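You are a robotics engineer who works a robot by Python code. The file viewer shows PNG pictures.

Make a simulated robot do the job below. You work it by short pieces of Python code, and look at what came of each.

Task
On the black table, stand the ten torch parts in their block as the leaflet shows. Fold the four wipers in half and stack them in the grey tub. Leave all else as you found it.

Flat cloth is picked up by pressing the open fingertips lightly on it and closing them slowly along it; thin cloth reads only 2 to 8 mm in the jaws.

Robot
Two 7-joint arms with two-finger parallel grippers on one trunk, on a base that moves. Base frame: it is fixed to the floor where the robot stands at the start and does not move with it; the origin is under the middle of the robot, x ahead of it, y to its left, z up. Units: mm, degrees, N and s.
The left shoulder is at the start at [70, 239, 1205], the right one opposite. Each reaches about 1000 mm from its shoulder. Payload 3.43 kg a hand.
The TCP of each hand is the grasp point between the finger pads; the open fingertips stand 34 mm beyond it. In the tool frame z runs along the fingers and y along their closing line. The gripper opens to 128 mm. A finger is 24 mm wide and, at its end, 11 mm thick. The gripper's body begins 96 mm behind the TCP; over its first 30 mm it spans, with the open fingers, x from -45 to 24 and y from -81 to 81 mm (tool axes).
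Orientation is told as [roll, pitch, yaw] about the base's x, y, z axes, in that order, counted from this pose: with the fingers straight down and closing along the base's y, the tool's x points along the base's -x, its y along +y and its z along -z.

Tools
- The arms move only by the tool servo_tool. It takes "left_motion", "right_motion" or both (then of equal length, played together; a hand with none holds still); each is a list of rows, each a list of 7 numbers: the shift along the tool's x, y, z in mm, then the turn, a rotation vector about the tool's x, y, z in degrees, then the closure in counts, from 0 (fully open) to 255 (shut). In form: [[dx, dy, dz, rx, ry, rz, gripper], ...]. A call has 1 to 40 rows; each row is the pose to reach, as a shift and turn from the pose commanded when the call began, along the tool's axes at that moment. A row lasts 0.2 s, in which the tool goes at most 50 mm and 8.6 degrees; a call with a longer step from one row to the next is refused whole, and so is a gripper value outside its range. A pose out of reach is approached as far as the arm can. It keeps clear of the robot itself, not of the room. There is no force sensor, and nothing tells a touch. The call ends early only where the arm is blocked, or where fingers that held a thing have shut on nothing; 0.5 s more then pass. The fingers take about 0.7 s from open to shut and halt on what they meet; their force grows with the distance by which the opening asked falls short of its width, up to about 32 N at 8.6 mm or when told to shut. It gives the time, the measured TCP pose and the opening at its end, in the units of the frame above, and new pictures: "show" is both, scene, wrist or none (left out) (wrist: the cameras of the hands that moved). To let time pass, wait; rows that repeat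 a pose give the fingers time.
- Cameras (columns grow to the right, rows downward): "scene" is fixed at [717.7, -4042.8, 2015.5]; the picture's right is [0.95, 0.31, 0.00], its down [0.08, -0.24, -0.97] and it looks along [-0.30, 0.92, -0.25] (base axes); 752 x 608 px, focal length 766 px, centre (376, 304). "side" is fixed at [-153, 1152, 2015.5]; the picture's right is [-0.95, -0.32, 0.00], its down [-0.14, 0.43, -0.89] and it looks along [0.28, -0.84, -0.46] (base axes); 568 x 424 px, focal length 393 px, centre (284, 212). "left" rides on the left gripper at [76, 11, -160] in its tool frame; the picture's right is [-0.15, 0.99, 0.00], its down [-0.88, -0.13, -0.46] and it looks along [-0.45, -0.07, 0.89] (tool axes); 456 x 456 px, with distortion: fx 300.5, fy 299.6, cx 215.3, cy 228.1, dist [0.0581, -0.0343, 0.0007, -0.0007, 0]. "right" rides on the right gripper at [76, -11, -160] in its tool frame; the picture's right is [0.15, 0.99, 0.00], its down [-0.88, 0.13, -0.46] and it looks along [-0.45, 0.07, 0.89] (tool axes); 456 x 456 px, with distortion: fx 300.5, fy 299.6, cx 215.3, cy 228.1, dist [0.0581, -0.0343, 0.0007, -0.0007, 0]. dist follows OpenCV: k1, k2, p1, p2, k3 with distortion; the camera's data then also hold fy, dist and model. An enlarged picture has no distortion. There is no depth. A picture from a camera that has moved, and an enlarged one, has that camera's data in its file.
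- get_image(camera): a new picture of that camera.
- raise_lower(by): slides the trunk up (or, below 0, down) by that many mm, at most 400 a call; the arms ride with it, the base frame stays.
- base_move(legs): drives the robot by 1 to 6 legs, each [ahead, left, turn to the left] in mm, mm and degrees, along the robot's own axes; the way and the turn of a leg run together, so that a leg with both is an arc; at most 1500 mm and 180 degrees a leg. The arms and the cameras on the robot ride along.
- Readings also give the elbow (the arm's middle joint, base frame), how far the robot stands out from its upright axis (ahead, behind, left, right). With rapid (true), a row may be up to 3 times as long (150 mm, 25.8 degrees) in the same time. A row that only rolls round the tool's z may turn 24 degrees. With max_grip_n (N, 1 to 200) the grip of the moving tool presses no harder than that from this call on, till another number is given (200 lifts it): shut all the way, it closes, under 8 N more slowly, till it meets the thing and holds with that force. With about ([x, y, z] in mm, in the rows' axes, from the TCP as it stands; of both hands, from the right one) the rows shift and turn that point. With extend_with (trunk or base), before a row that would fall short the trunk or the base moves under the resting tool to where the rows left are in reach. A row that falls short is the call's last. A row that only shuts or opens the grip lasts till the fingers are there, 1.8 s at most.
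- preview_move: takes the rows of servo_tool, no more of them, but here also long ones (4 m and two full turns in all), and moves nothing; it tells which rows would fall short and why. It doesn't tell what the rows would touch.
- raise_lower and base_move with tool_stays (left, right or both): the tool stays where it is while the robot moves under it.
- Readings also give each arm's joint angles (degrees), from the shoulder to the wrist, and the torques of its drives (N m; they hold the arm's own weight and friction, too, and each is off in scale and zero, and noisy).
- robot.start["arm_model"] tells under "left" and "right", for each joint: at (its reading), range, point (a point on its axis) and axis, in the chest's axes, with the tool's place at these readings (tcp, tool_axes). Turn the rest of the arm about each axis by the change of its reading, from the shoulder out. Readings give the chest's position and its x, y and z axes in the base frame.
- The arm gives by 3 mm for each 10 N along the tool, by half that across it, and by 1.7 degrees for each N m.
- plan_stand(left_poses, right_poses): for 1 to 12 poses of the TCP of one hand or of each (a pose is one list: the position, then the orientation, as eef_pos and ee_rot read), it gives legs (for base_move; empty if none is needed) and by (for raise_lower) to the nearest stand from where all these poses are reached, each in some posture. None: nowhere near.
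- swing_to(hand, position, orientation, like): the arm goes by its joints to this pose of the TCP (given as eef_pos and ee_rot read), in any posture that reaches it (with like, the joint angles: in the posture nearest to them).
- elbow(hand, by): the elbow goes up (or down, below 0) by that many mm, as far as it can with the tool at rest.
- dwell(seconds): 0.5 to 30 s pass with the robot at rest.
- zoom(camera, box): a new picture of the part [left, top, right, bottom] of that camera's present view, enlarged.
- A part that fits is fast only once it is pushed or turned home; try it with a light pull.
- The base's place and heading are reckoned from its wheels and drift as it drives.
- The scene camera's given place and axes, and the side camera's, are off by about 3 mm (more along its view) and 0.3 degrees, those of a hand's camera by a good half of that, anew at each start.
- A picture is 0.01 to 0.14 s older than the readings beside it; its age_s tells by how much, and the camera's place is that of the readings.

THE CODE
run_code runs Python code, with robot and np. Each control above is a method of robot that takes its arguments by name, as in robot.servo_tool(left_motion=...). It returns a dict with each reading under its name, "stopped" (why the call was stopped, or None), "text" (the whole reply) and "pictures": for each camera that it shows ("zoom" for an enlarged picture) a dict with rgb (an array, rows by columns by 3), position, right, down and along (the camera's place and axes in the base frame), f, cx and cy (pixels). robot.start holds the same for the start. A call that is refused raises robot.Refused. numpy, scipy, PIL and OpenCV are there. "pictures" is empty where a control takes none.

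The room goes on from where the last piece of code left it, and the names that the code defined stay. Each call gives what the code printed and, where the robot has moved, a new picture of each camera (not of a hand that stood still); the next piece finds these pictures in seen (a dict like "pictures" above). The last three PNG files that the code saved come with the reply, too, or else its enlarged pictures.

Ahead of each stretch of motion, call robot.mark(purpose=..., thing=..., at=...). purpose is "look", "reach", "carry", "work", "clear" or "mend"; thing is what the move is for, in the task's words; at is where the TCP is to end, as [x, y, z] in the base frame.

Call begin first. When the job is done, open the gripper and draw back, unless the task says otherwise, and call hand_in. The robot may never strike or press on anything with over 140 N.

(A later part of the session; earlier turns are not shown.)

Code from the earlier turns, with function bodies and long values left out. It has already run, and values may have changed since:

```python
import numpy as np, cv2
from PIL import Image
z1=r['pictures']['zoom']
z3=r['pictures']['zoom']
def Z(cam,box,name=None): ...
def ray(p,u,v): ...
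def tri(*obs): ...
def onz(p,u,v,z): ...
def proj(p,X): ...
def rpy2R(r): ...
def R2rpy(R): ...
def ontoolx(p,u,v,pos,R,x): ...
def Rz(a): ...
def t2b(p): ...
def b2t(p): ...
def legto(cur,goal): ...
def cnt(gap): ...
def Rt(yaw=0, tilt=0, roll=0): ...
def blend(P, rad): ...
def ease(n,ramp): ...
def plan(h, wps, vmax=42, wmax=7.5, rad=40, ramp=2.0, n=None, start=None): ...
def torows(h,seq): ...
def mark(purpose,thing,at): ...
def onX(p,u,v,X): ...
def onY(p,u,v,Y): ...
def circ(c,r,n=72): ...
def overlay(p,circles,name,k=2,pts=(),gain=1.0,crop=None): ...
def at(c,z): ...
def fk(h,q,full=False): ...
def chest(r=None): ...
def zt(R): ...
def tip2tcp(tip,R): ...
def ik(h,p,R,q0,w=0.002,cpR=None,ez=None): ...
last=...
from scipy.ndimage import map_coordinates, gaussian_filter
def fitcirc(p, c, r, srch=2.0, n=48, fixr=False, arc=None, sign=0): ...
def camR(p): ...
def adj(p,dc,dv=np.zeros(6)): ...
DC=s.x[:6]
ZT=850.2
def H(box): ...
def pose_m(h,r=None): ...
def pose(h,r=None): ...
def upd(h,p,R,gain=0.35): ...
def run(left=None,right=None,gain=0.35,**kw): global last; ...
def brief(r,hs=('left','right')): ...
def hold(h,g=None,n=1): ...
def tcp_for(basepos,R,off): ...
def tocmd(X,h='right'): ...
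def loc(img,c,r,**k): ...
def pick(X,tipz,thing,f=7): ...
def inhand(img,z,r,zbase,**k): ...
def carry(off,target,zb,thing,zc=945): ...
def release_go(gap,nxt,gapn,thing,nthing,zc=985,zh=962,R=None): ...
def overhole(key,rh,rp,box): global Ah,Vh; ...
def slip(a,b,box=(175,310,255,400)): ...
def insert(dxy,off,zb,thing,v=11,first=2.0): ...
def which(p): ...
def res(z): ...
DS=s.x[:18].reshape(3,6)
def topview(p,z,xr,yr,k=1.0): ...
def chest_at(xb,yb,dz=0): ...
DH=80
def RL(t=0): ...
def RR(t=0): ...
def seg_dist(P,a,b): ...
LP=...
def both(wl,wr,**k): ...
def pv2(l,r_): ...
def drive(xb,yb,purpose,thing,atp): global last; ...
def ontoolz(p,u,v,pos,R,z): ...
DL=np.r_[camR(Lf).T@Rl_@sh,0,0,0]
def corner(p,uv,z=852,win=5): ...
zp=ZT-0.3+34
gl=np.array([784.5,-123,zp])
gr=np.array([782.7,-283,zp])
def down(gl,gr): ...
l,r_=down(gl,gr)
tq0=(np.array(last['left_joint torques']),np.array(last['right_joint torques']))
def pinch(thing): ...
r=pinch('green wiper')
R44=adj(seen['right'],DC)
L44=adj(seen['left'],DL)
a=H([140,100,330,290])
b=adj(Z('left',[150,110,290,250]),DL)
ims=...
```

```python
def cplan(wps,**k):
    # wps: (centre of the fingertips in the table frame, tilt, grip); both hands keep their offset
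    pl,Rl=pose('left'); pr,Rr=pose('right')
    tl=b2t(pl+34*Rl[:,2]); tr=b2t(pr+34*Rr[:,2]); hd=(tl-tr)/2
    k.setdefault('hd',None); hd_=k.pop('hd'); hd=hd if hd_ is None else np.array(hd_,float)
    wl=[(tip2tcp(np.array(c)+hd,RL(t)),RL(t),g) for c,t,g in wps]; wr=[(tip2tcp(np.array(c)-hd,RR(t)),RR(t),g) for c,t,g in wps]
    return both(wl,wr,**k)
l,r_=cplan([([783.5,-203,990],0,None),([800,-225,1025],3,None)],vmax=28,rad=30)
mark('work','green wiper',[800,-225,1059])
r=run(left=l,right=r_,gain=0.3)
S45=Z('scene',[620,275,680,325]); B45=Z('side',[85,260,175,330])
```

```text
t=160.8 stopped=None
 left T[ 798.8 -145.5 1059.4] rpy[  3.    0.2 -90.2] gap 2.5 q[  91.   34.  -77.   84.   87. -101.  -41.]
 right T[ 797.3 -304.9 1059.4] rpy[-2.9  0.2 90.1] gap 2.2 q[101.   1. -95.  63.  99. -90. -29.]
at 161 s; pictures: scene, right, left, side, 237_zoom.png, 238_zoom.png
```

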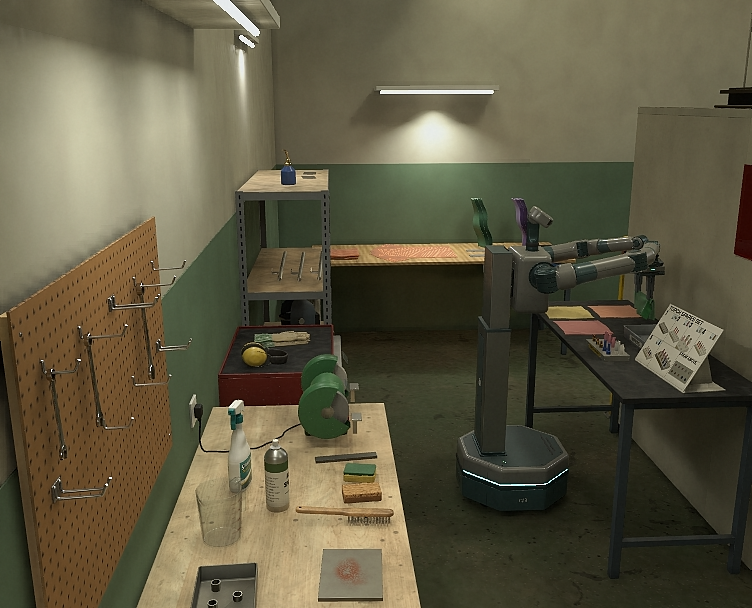

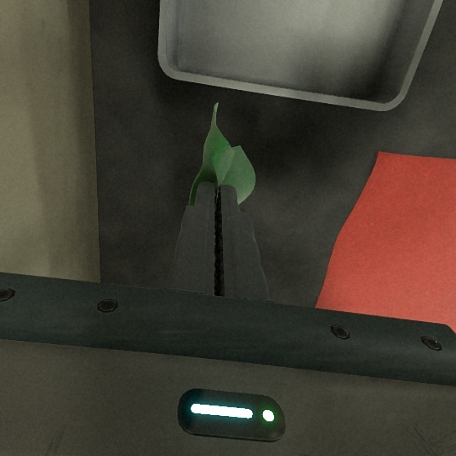

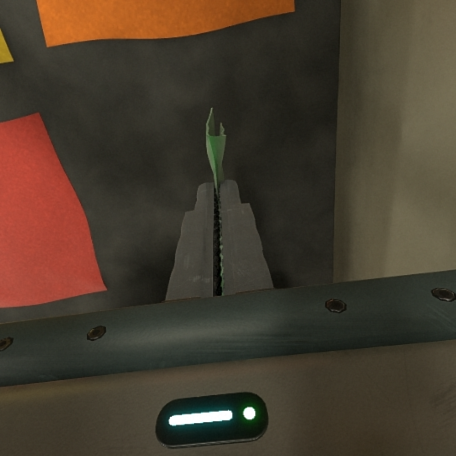

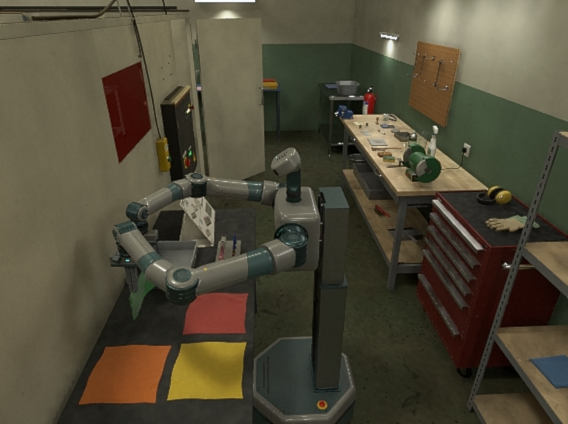

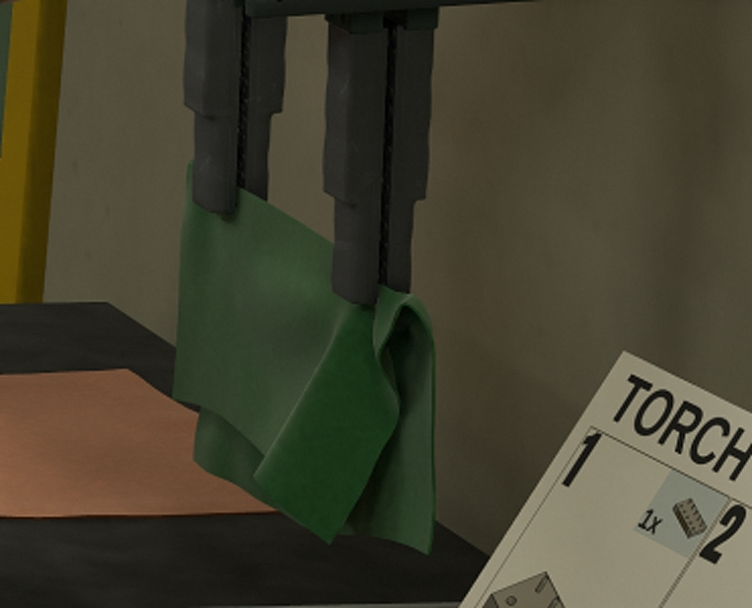

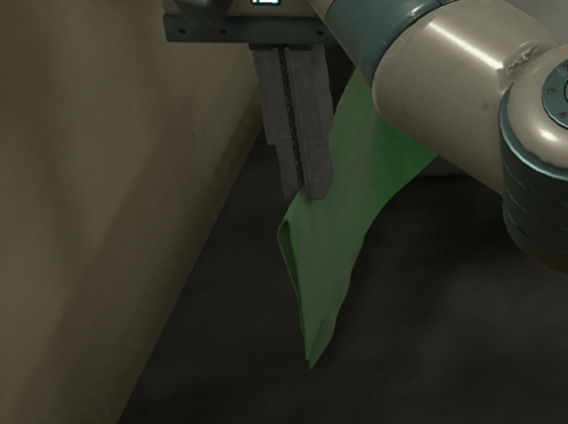

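```python
a=H([160,90,290,220]); b=adj(Z('left',[155,90,285,220]),DL); c=Z('scene',[628,282,664,322])
ims=[np.clip(cv2.resize(x['rgb'],None,fx=1.5,fy=1.5,interpolation=cv2.INTER_CUBIC)*1.8,0,255).astype(np.uint8) for x in (a,b)]
Image.fromarray(np.hstack(ims)).save('a.png')
Image.fromarray(np.clip(c['rgb']*2.0,0,255).astype(np.uint8)).save('b.png')
s45=adj(S45,DS[0]); b45=adj(B45,DS[1]); R45=adj(seen['right'],DC); L45=adj(seen['left'],DL)
for nm,o in dict(farR=[(s45,430,553),(R45,217,102)],nearR=[(s45,331,545),(R45,238,146)],flute=[(s45,255,478),(R45,256,180)],nearL=[(s45,175,400),(L45,212,108)],farL=[(s45,195,463),(L45,222,122)]).items():
    X,e=tri(*o); print(nm,b2t(X),np.array(e))
```

```text
farR [ 810.1 -359.2  927. ] [0.3 0.3]
nearR [ 783.5 -322.5  920.3] [0.8 0.8]
flute [ 760.4 -297.2  942.5] [2.6 2.6]
nearL [804.5 -96.6 922.9] [2.7 2.7]
farL [ 811.5 -112.6  898. ] [4.5 4.5]
at 163 s; pictures: a.png, b.png
```

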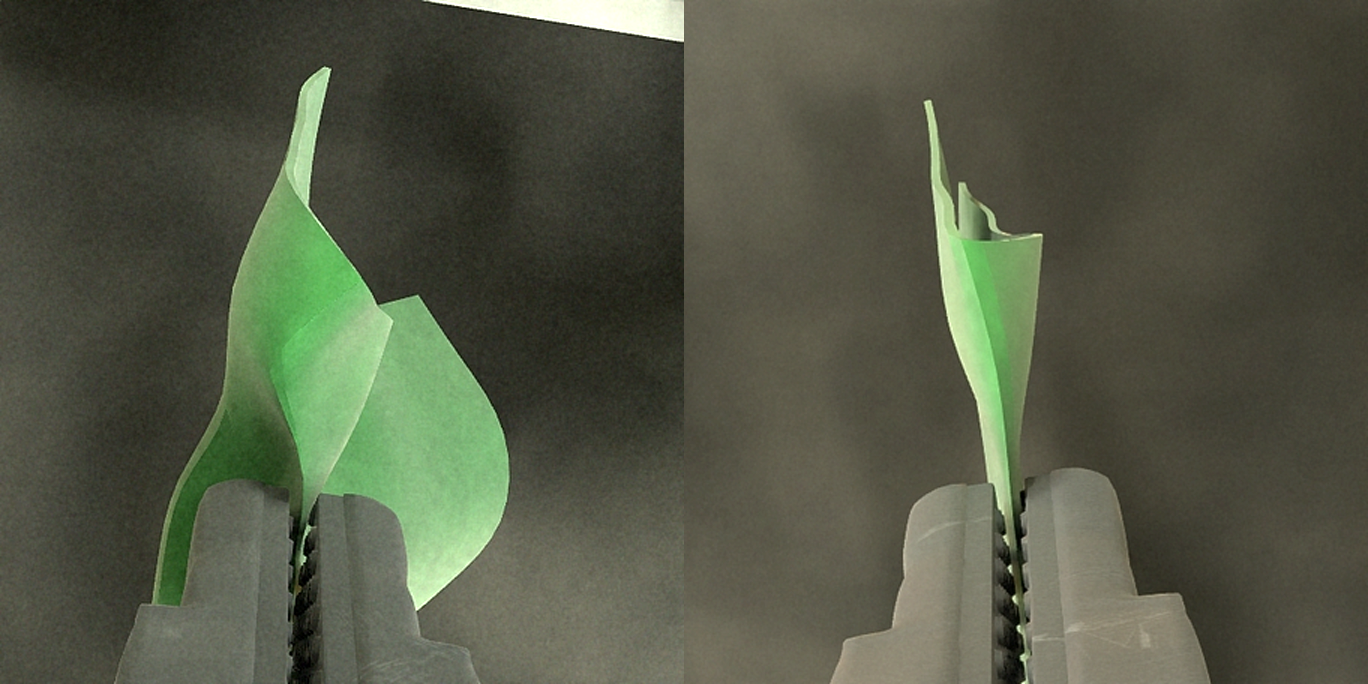

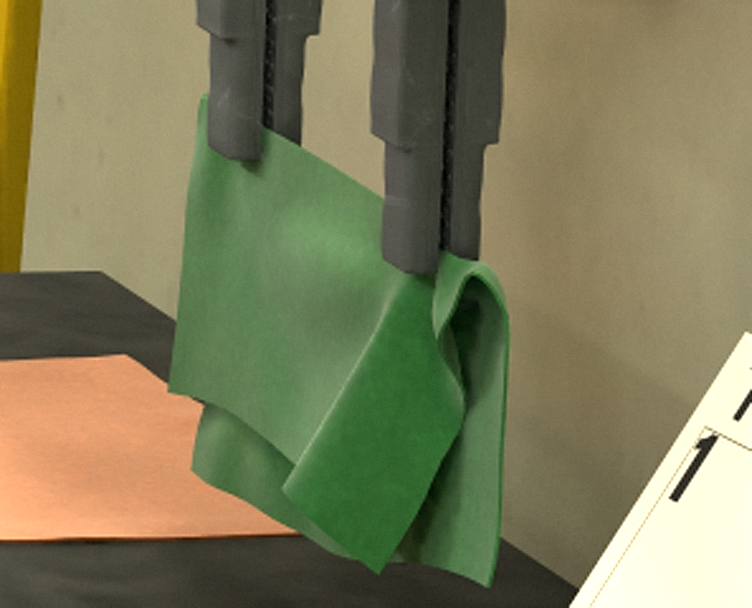

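```python
np.set_printoptions(precision=0)
cpR=chest(); print(b2t(cpR[0]),b2t(last['right_elbow']),b2t(last['left_elbow']))
for c,t in [([760,-522,900],0),([800,-522,870],0),([825,-522,872],0),([800,-522,870],-8)]:
    for ez in (-20,20,60,100,140):
        R=RR(t); p=tip2tcp(np.array(c)+[0,-DH,0],R); q,e=ik('right',t2b(p),R,np.array([95,30,-100,90,90,-80,-30.]),cpR=cpR,ez=ez)
        pts=b2t(cpR[0]+(cpR[1]@fk('right',q,True)[2].T).T); cam=p+b2t(R@np.array([76,-11,-160]))
        print(c,t,ez,q,round(e,1),'elbow',pts[3],'forearm %.0f cam %.0f'%(seg_dist(LP,pts[3],pts[5]),np.linalg.norm(LP-cam,axis=1).min()))
    R=RL(t); p=tip2tcp(np.array(c)+[0,DH,0],R); print(' left',ik('left',t2b(p),R,np.array([95,30,-100,90,90,-80,-30.]),cpR=cpR,ez=0))
np.set_printoptions(precision=1)
for nm,a,b in [('botL',(105,357),(258,289)),('topL',(301,49),(130,138)),('topL2',(301,49),(128,139)),('topR',(594,193),(155,20))]:
    X,e=tri((adj(z1,DS[0]),*a),(adj(z3,DS[1]),*b)); print(nm,b2t(X),np.array(e))
Z('side',[140,165,240,265]);
```

```text
[ 106. -369. 1208.] [ 590. -586. 1287.] [ 543.   81. 1222.]
[760, -522, 900] 0 -20 [ 86.  38. -90.  90.  87. -88. -38.] 0.0 elbow [ 526. -846. 1186.] forearm 85 cam 77
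[760, -522, 900] 0 20 [  94.   37. -102.   90.   93.  -80.  -38.] 0.0 elbow [ 529. -842. 1226.] forearm 96 cam 77
[760, -522, 900] 0 60 [ 101.   35. -114.   90.   99.  -73.  -39.] 0.0 elbow [ 532. -832. 1266.] forearm 107 cam 77
[760, -522, 900] 0 100 [ 108.   32. -126.   90.  107.  -65.  -41.] 0.0 elbow [ 534. -814. 1306.] forearm 119 cam 77
[760, -522, 900] 0 140 [ 114.   27. -138.   90.  116.  -56.  -45.] 0.0 elbow [ 536. -785. 1346.] forearm 130 cam 77
 left (array([ 90.,   2., -97.,  70.,  92., -84., -23.]), np.float64(5.5230119884583805e-05))
[800, -522, 870] 0 -20 [ 87.  33. -96.  79.  89. -82. -44.] 0.0 elbow [ 544. -818. 1186.] forearm 64 cam 118
[800, -522, 870] 0 20 [  94.   32. -108.   79.   97.  -75.  -45.] 0.0 elbow [ 548. -810. 1226.] forearm 78 cam 118
[800, -522, 870] 0 60 [ 101.   29. -122.   79.  106.  -67.  -46.] 0.0 elbow [ 552. -795. 1266.] forearm 93 cam 118
[800, -522, 870] 0 100 [ 107.   25. -135.   79.  116.  -58.  -50.] 0.0 elbow [ 556. -768. 1306.] forearm 110 cam 118
[800, -522, 870] 0 140 [ 112.   20. -146.   79.  127.  -51.  -55.] 0.0 elbow [ 559. -738. 1335.] forearm 122 cam 118
 left (array([  91.,   -2., -105.,   57.,   99.,  -78.,  -32.]), np.float64(0.00011989558445541796))
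[825, -522, 872] 0 -20 [ 87.  31. -95.  72.  90. -83. -48.] 0.0 elbow [ 554. -799. 1186.] forearm 64 cam 138
[825, -522, 872] 0 20 [  94.   29. -109.   72.   99.  -75.  -49.] 0.0 elbow [ 558. -791. 1226.] forearm 80 cam 138
[825, -522, 872] 0 60 [ 101.   26. -123.   72.  109.  -67.  -51.] 0.0 elbow [ 562. -774. 1266.] forearm 98 cam 138
[825, -522, 872] 0 100 [ 107.   21. -138.   72.  123.  -58.  -56.] 0.0 elbow [ 566. -744. 1306.] forearm 118 cam 138
[825, -522, 872] 0 140 [ 110.   18. -146.   72.  131.  -54.  -60.] 0.1 elbow [ 567. -724. 1324.] forearm 127 cam 138
 left (array([  91.,   -5., -107.,   48.,  103.,  -78.,  -38.]), np.float64(0.00020294671259764053))
[800, -522, 870] -8 -20 [ 87.  29. -96.  68.  96. -88. -51.] 0.0 elbow [ 559. -788. 1186.] forearm 63 cam 142
[800, -522, 870] -8 20 [  94.   27. -111.   68.  106.  -80.  -53.] 0.0 elbow [ 563. -779. 1226.] forearm 80 cam 142
[800, -522, 870] -8 60 [ 101.   24. -126.   68.  117.  -72.  -56.] 0.0 elbow [ 568. -760. 1266.] forearm 100 cam 142
[800, -522, 870] -8 100 [ 107.   19. -142.   68.  133.  -64.  -62.] 0.0 elbow [ 572. -726. 1306.] forearm 122 cam 142
[800, -522, 870] -8 140 [ 108.   17. -146.   68.  137.  -62.  -64.] 0.1 elbow [ 572. -716. 1313.] forearm 126 cam 142
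 left (array([  91.,   -8., -112.,   42.,  113.,  -82.,  -44.]), np.float64(0.0003350690205683025))
botL [ 566.6 -746.7  855. ] [1.9 1.9]
topL [ 716.3 -725.4 1112.9] [0.6 0.6]
topL2 [ 718.  -722.5 1112.4] [0. 0.]
topR [  753.5 -1146.9  1114.2] [0.6 0.6]
at 163 s; pictures: 243_zoom.png
```

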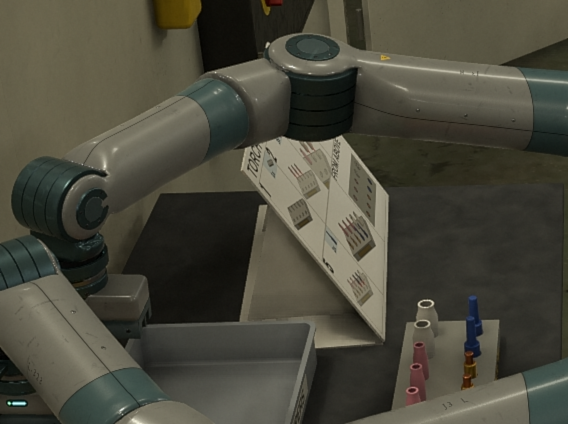

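```python
l,r_=cplan([([790,-270,1052],2,None),([712,-522,1050],0,None),([706,-522,1005],0,None)],vmax=36,rad=40)
if pv2(l,r_):
    mark('carry','green wiper',[706,-522,1039])
    r=run(left=l,right=r_,gain=0.3)
    print(b2t(r['right_elbow']))
    S46=Z('scene',[620,280,690,340]); B46=Z('side',[120,200,230,300])
```

```text
11 every row is in reach
t=166.3 stopped=None
 left T[ 706.3 -442.  1039.2] rpy[  0.    0.1 -89.8] gap 2.5 q[ 94.   6. -84.  83.  92. -97. -12.]
 right T[ 704.6 -601.9 1037.9] rpy[-0.2 -0.2 90.1] gap 2.2 q[102.  42. -96. 103.  98. -90. -30.]
[ 499.7 -875.2 1271. ]
at 166 s; pictures: scene, right, left, side, 246_zoom.png, 247_zoom.png
```

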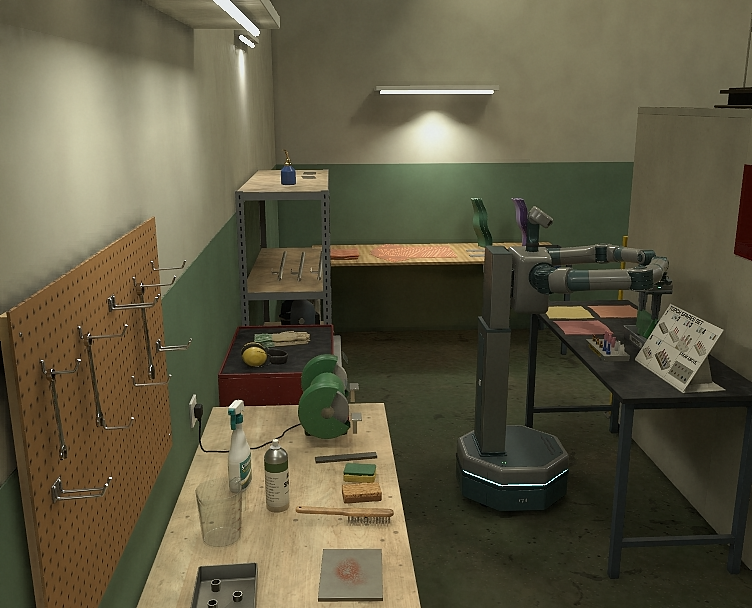

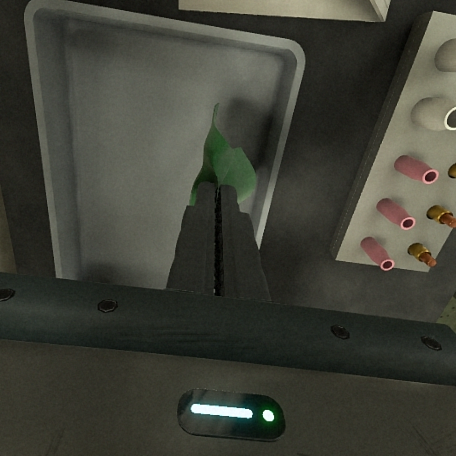

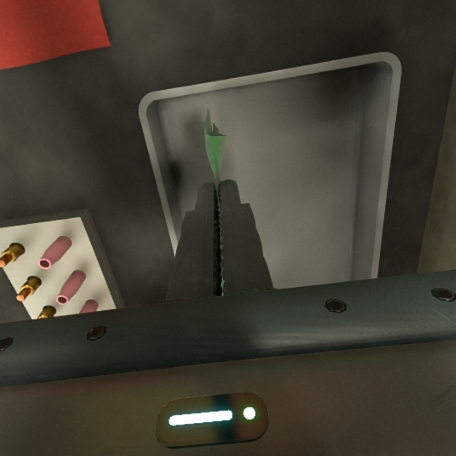

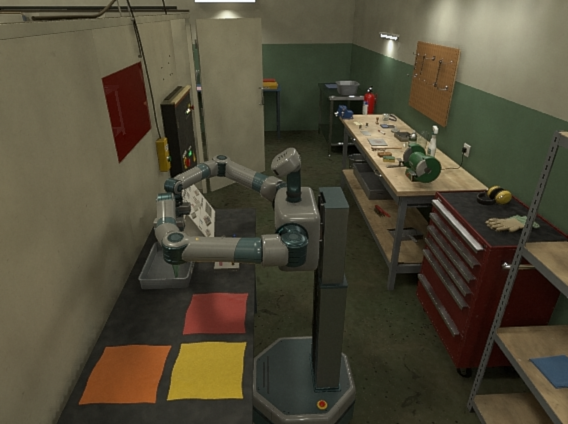

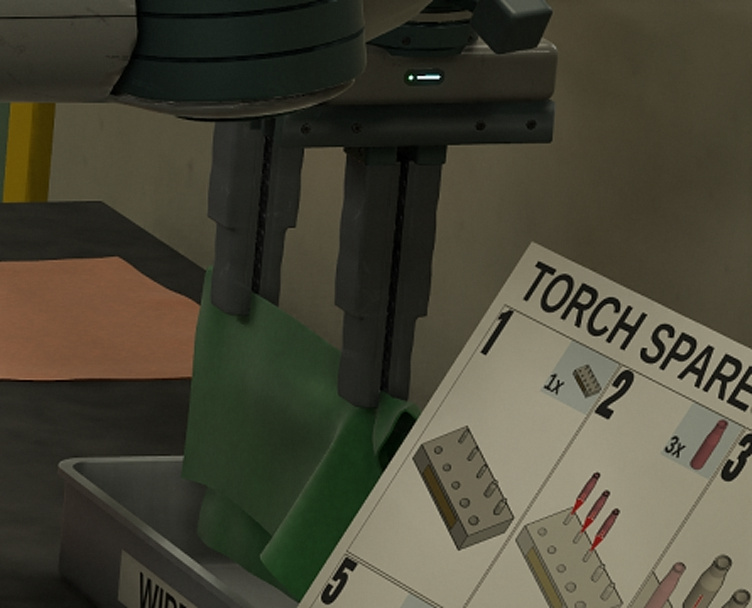

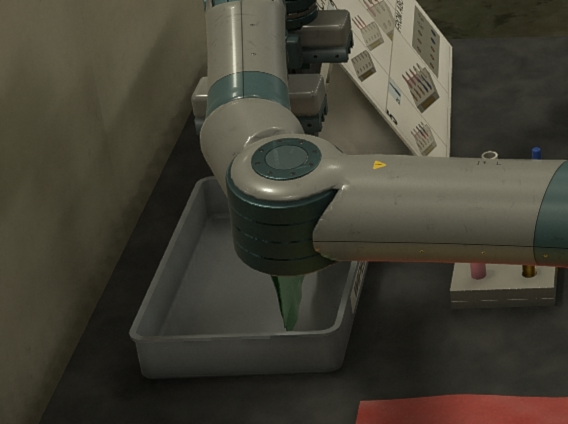

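```python
mark('carry','green wiper',[800,-522,905])
r=robot.elbow(hand='right',by=85); last=r; brief(r,['right']); print(b2t(r['right_elbow']))
l,r_=cplan([([704,-522,980],0,None),([713,-522,953],0,None),([762,-522,900],0,None),([800,-522,872],-4,None)],vmax=20,rad=15)
if pv2(l,r_) and r['right_elbow'][2]>1335:
    r=run(left=l,right=r_,gain=0.3)
    print(b2t(r['right_elbow']))
    S47=Z('scene',[620,280,690,340]); B47=Z('side',[120,200,230,300])
```

```text
t=167.9 stopped=None
 right T[ 704.6 -601.9 1037.9] rpy[-0.2 -0.2 90.1] gap 2.2 q[ 118.   38. -121.  103.  109.  -74.  -34.]
[ 488.  -853.3 1360. ]
11 every row is in reach
t=170.7 stopped=None
 left T[ 803.2 -442.2  906.7] rpy[ -4.2   0.  -89.9] gap 2.5 q[ 83.  -2. -88.  52.  86. -90. -35.]
 right T[ 800.6 -601.5  904.8] rpy[ 3.9 -0.3 90.1] gap 2.2 q[ 100.   28. -120.   76.  109.  -70.  -49.]
[ 554.9 -788.4 1262. ]
at 171 s; pictures: scene, right, left, side, 252_zoom.png, 253_zoom.png
```

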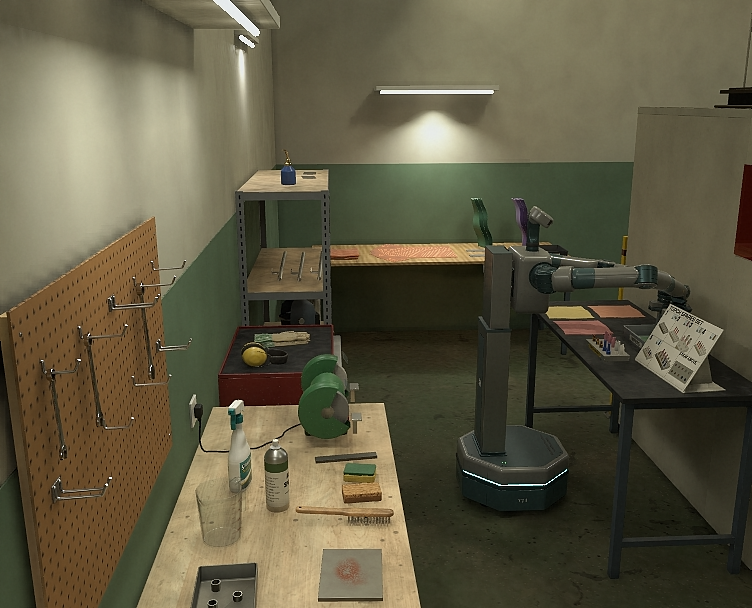

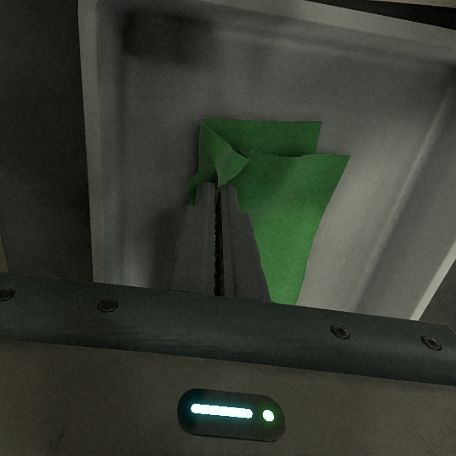

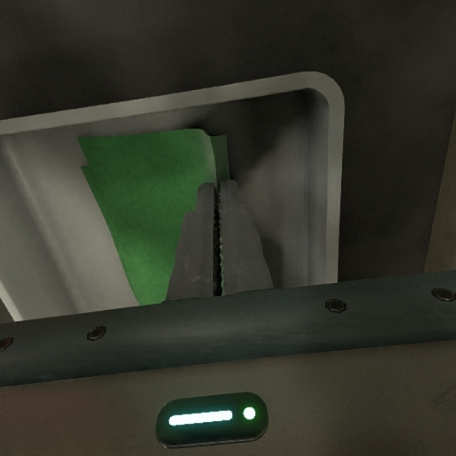

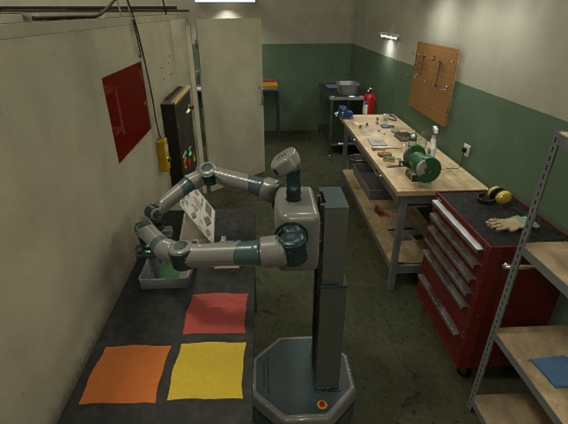

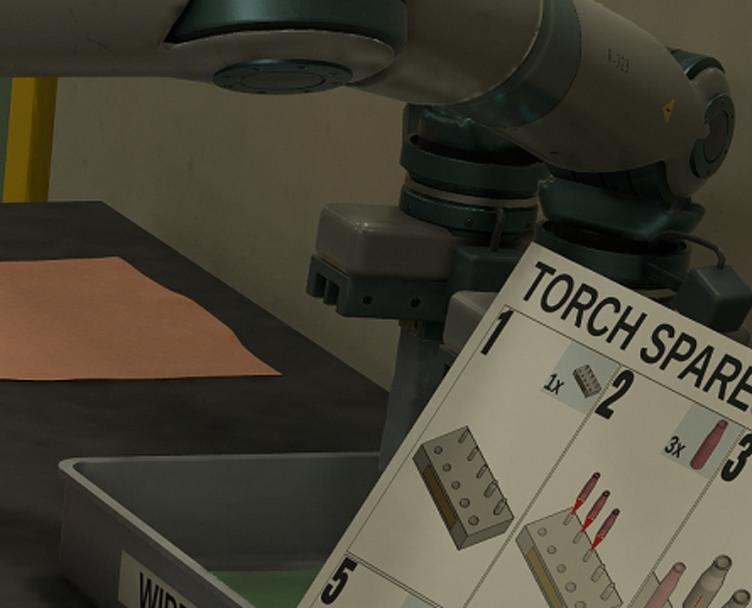

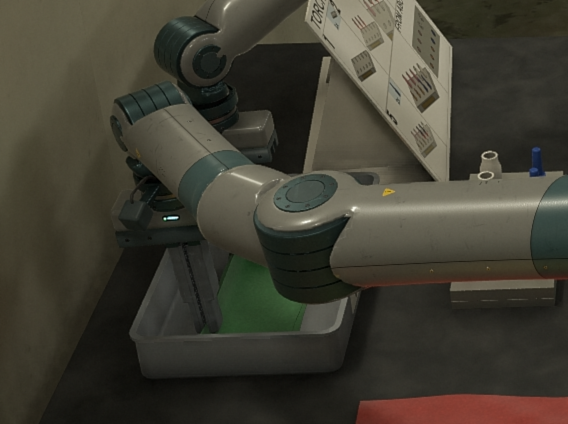

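```python
def tubview(name='a.png',z=855,gain=1.8):
    a=H([60,30,400,370]); b=adj(Z('left',[40,30,380,370]),DL)
    im=np.hstack([topview(b,z,(640,880),(-540,-360),3),topview(a,z,(640,880),(-700,-520),3)])
    Image.fromarray(np.clip(im*gain,0,255).astype(np.uint8)).save(name); return a,b
tubview()
a=H([170,100,300,230]); b=adj(Z('left',[130,100,260,230]),DL)
ims=[np.clip(cv2.resize(x['rgb'],None,fx=1.5,fy=1.5,interpolation=cv2.INTER_CUBIC)*2.2,0,255).astype(np.uint8) for x in (a,b)]
Image.fromarray(np.hstack(ims)).save('b.png')
```

```text
at 171 s; pictures: a.png, b.png
```

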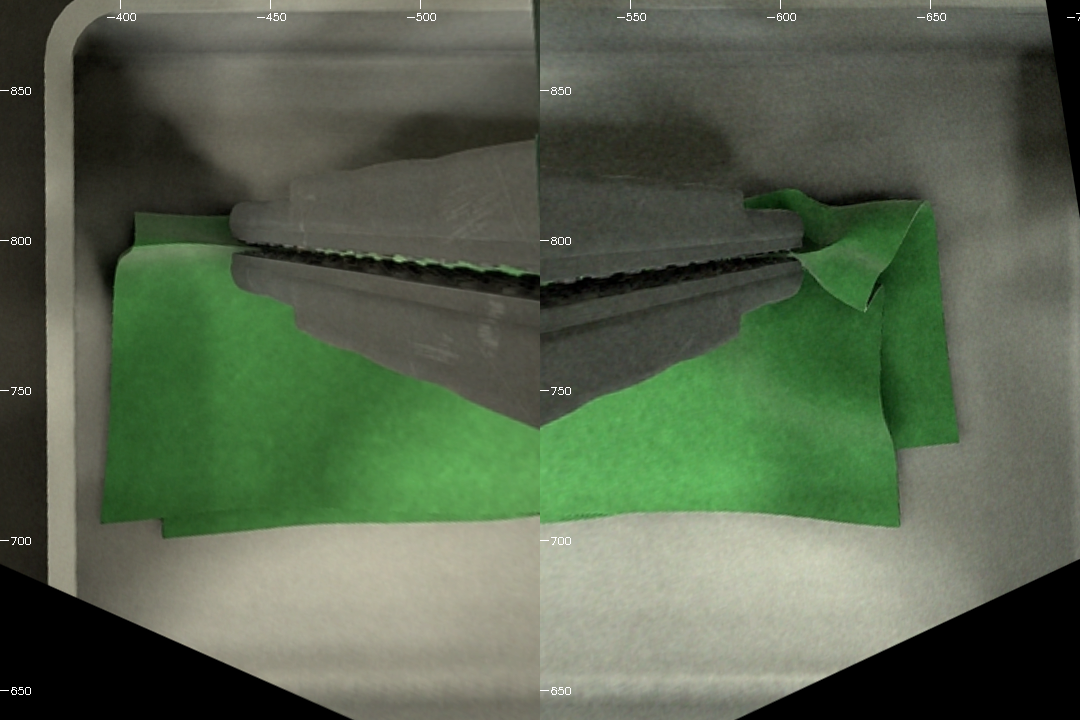

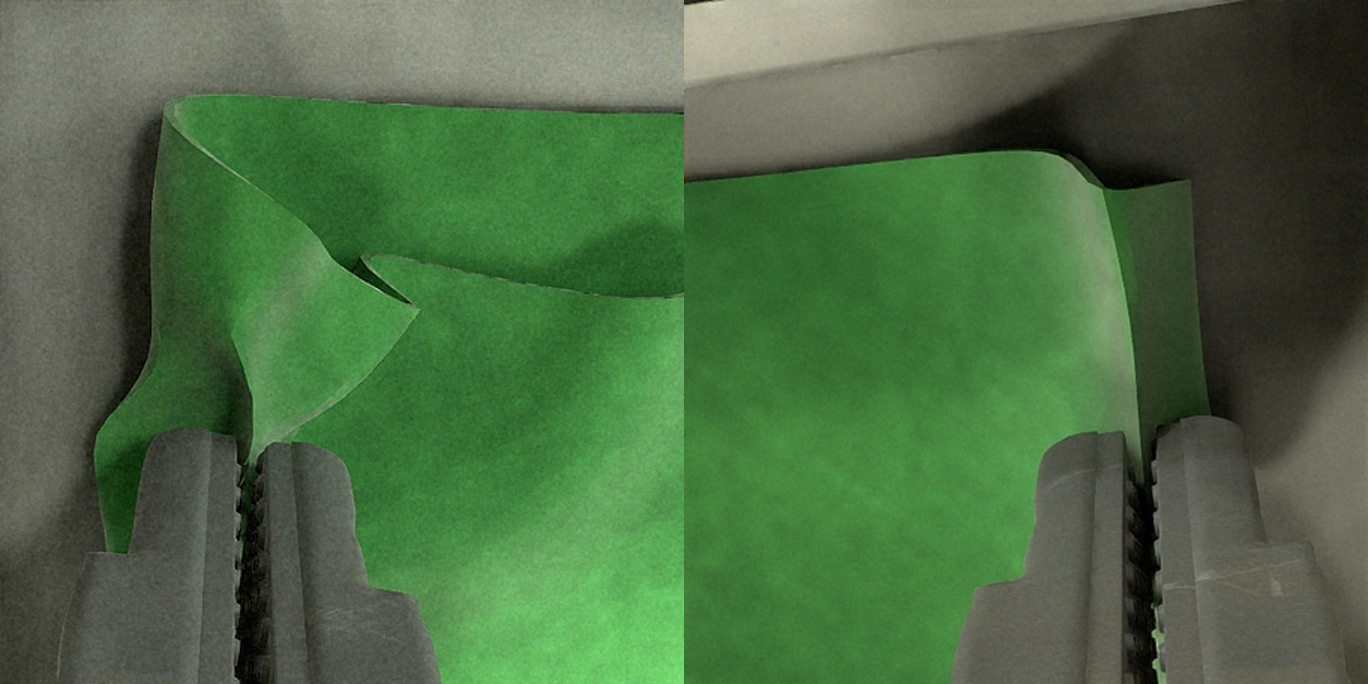

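```python
l,r_=cplan([([810,-522,868],-4,None)],vmax=8,ramp=1)
l+=[l[-1]]; r_+=[r_[-1]]
l+=[(l[-1][0],l[-1][1],cnt(20))]; r_+=[(r_[-1][0],r_[-1][1],cnt(20))]
mark('carry','green wiper',[812,-522,902])
r=run(left=l,right=r_,gain=0.3,show='none')
l,r_=cplan([([830,-522,868],-3,None),([826,-522,905],0,None),([790,-522,965],0,None)],vmax=18,rad=8)
mark('clear','green wiper',[790,-522,999])
if pv2(l,r_):
    r=run(left=l,right=r_,gain=0.3)
    tubview(); B48=Z('side',[130,230,210,295])
```

```text
t=171.7 stopped=None
 left T[ 813.5 -441.8  902.2] rpy[ -3.8   0.  -89.8] gap 20.5 q[ 83.  -4. -88.  49.  86. -90. -37.]
 right T[ 810.8 -601.4  901.4] rpy[ 4.   0.  90.1] gap 20.2 q[  99.   27. -120.   73.  109.  -71.  -51.]
9 every row is in reach
t=174.0 stopped=None
 left T[ 791.5 -441.9  999.6] rpy[  0.   -0.1 -90. ] gap 20.5 q[ 91.   1. -86.  63.  88. -94. -28.]
 right T[ 788.8 -601.8  998.2] rpy[-0.2  0.1 90. ] gap 20.2 q[ 110.   31. -120.   84.  109.  -73.  -45.]
at 174 s; pictures: scene, right, left, side, a.png
```

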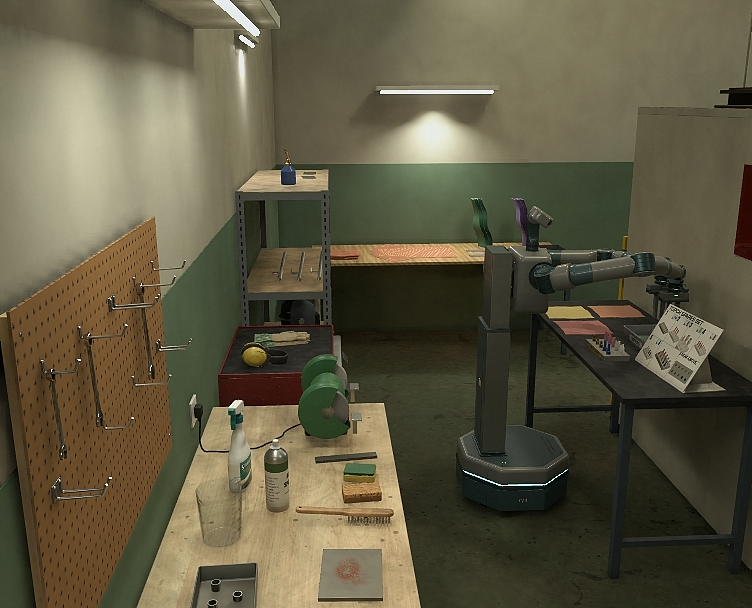

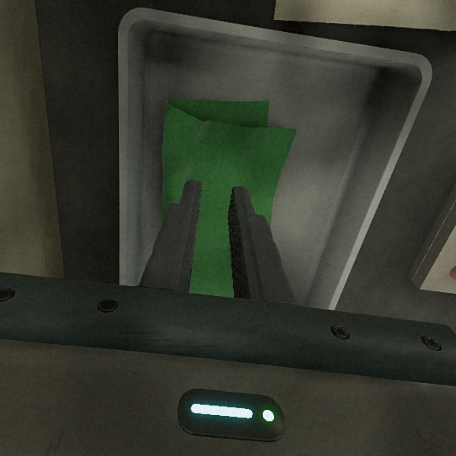

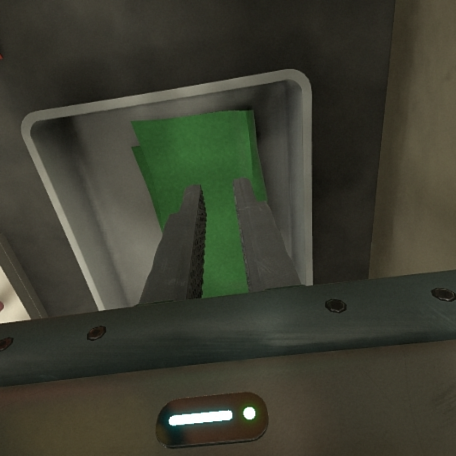

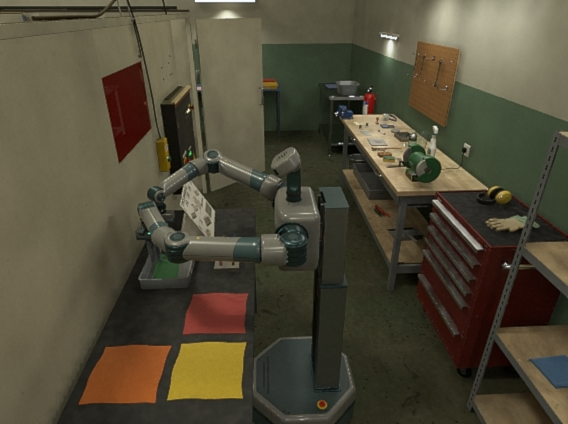

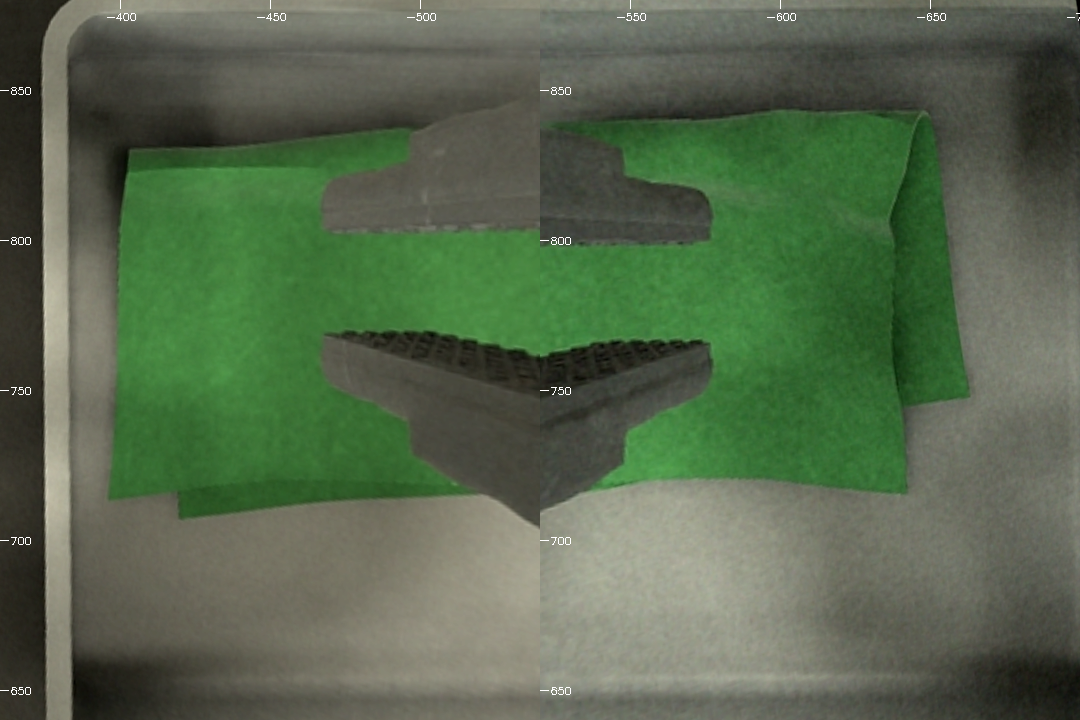

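```python
a=H([150,85,240,175]); b=adj(Z('left',[190,95,280,185]),DL)
ims=[np.clip(cv2.resize(x['rgb'],None,fx=1.5,fy=1.5,interpolation=cv2.INTER_CUBIC)*np.array([2.6,2.2,2.6]),0,255).astype(np.uint8) for x in (a,b)]
Image.fromarray(np.hstack(ims)).save('a.png')
Image.fromarray(np.clip(B48['rgb']*1.8,0,255).astype(np.uint8)).save('b.png')
a=H([150,85,310,245]); b=adj(Z('left',[120,95,280,255]),DL)
ims=[]
for x in (a,b):
    g=gaussian_filter(x['rgb'][:,:,1].astype(float),2.5); m=np.median(g[150:250,150:300])
    ims.append(cv2.resize(np.clip((g/m-0.6)*330,0,255).astype(np.uint8),None,fx=1.5,fy=1.5))
Image.fromarray(np.hstack(ims)).save('c.png')
```

```text
at 174 s; pictures: a.png, b.png, c.png
```

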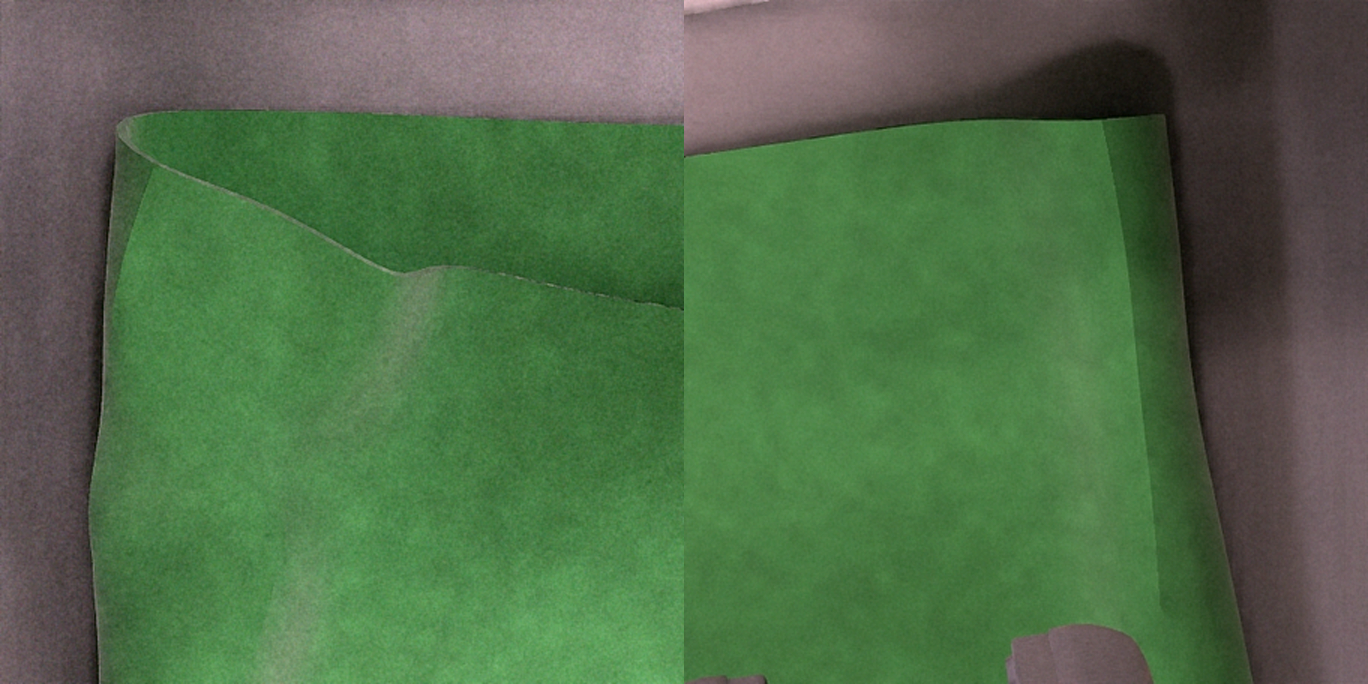

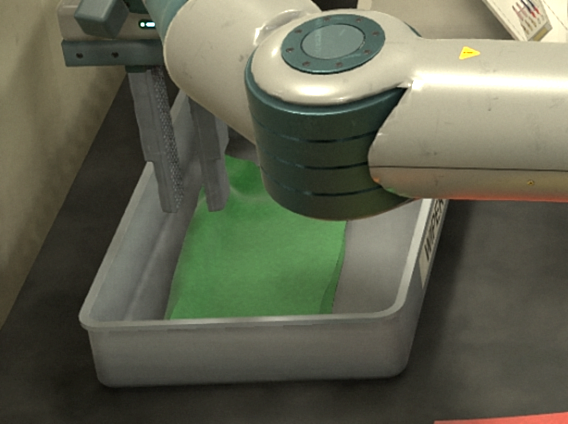

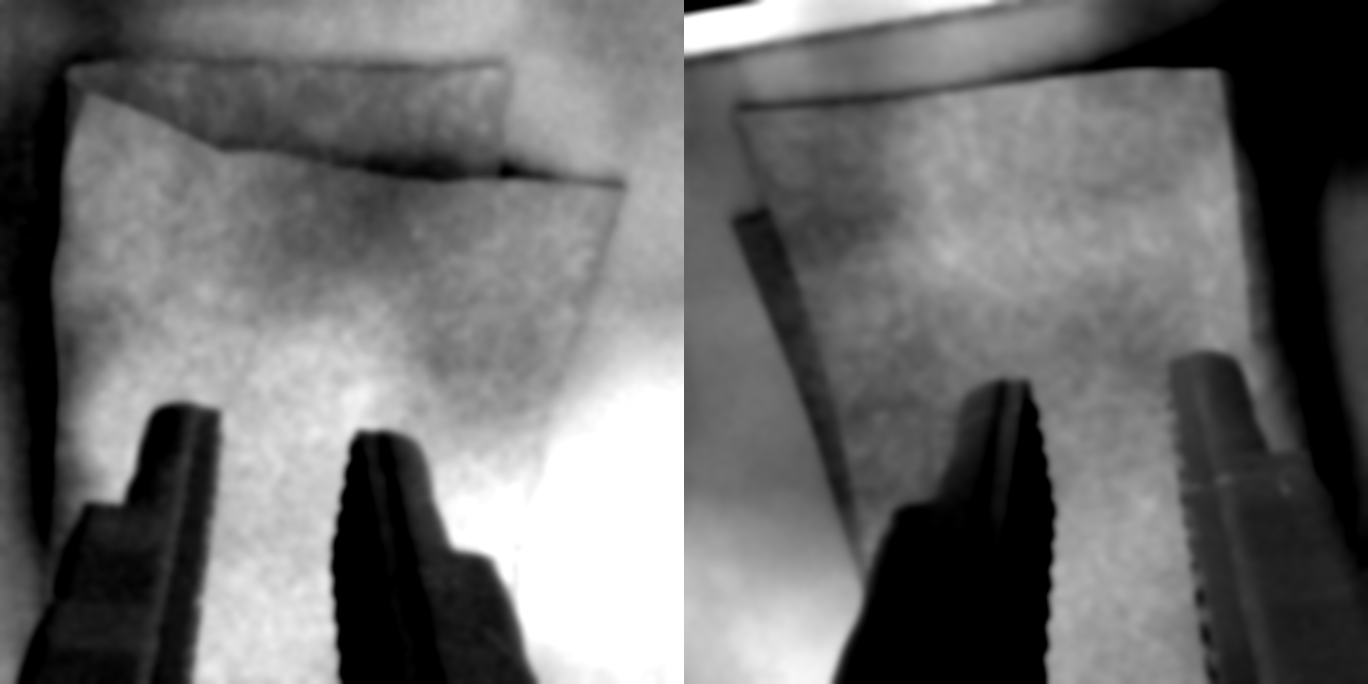

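```python
R49=adj(seen['right'],DC); L49=adj(seen['left'],DL)
R49z=H([150,85,240,175]); L49z=adj(Z('left',[190,95,280,185]),DL)
def tips(tl,tr,gl,gr,t=0):
    return (tip2tcp(tl,RL(t)),RL(t),gl),(tip2tcp(tr,RR(t)),RR(t),gr)
a,b=tips([822,-442,895],[818,-602,895],cnt(38),cnt(44))
l,r_=both([a],[b],vmax=24)
mark('mend','green wiper',[820,-522,929])
if pv2(l,r_):
    r=run(left=l,right=r_,gain=0.3); print(b2t(r['right_elbow']))
    R50z=H([160,90,280,210]); L50z=adj(Z('left',[160,90,280,210]),DL)
    ims=[np.clip(cv2.resize(x['rgb'],None,fx=1.5,fy=1.5,interpolation=cv2.INTER_CUBIC)*np.array([2.6,2.2,2.6]),0,255).astype(np.uint8) for x in (R50z,L50z)]
    Image.fromarray(np.hstack(ims)).save('a.png')
    B50=Z('side',[130,230,210,295]); Image.fromarray(np.clip(B50['rgb']*1.8,0,255).astype(np.uint8)).save('b.png')
```

```text
5 every row is in reach
t=176.1 stopped=None
 left T[ 822.3 -442.7  929.3] rpy[ -0.1   0.1 -90.1] gap 38.9 q[ 86.  -3. -87.  52.  84. -89. -36.]
 right T[ 817.9 -602.4  928.4] rpy[ 0.2 -0.1 90. ] gap 44.3 q[ 102.   28. -120.   76.  108.  -70.  -49.]
[ 552.3 -789.6 1276. ]
at 176 s; pictures: scene, right, left, side, a.png, b.png
```

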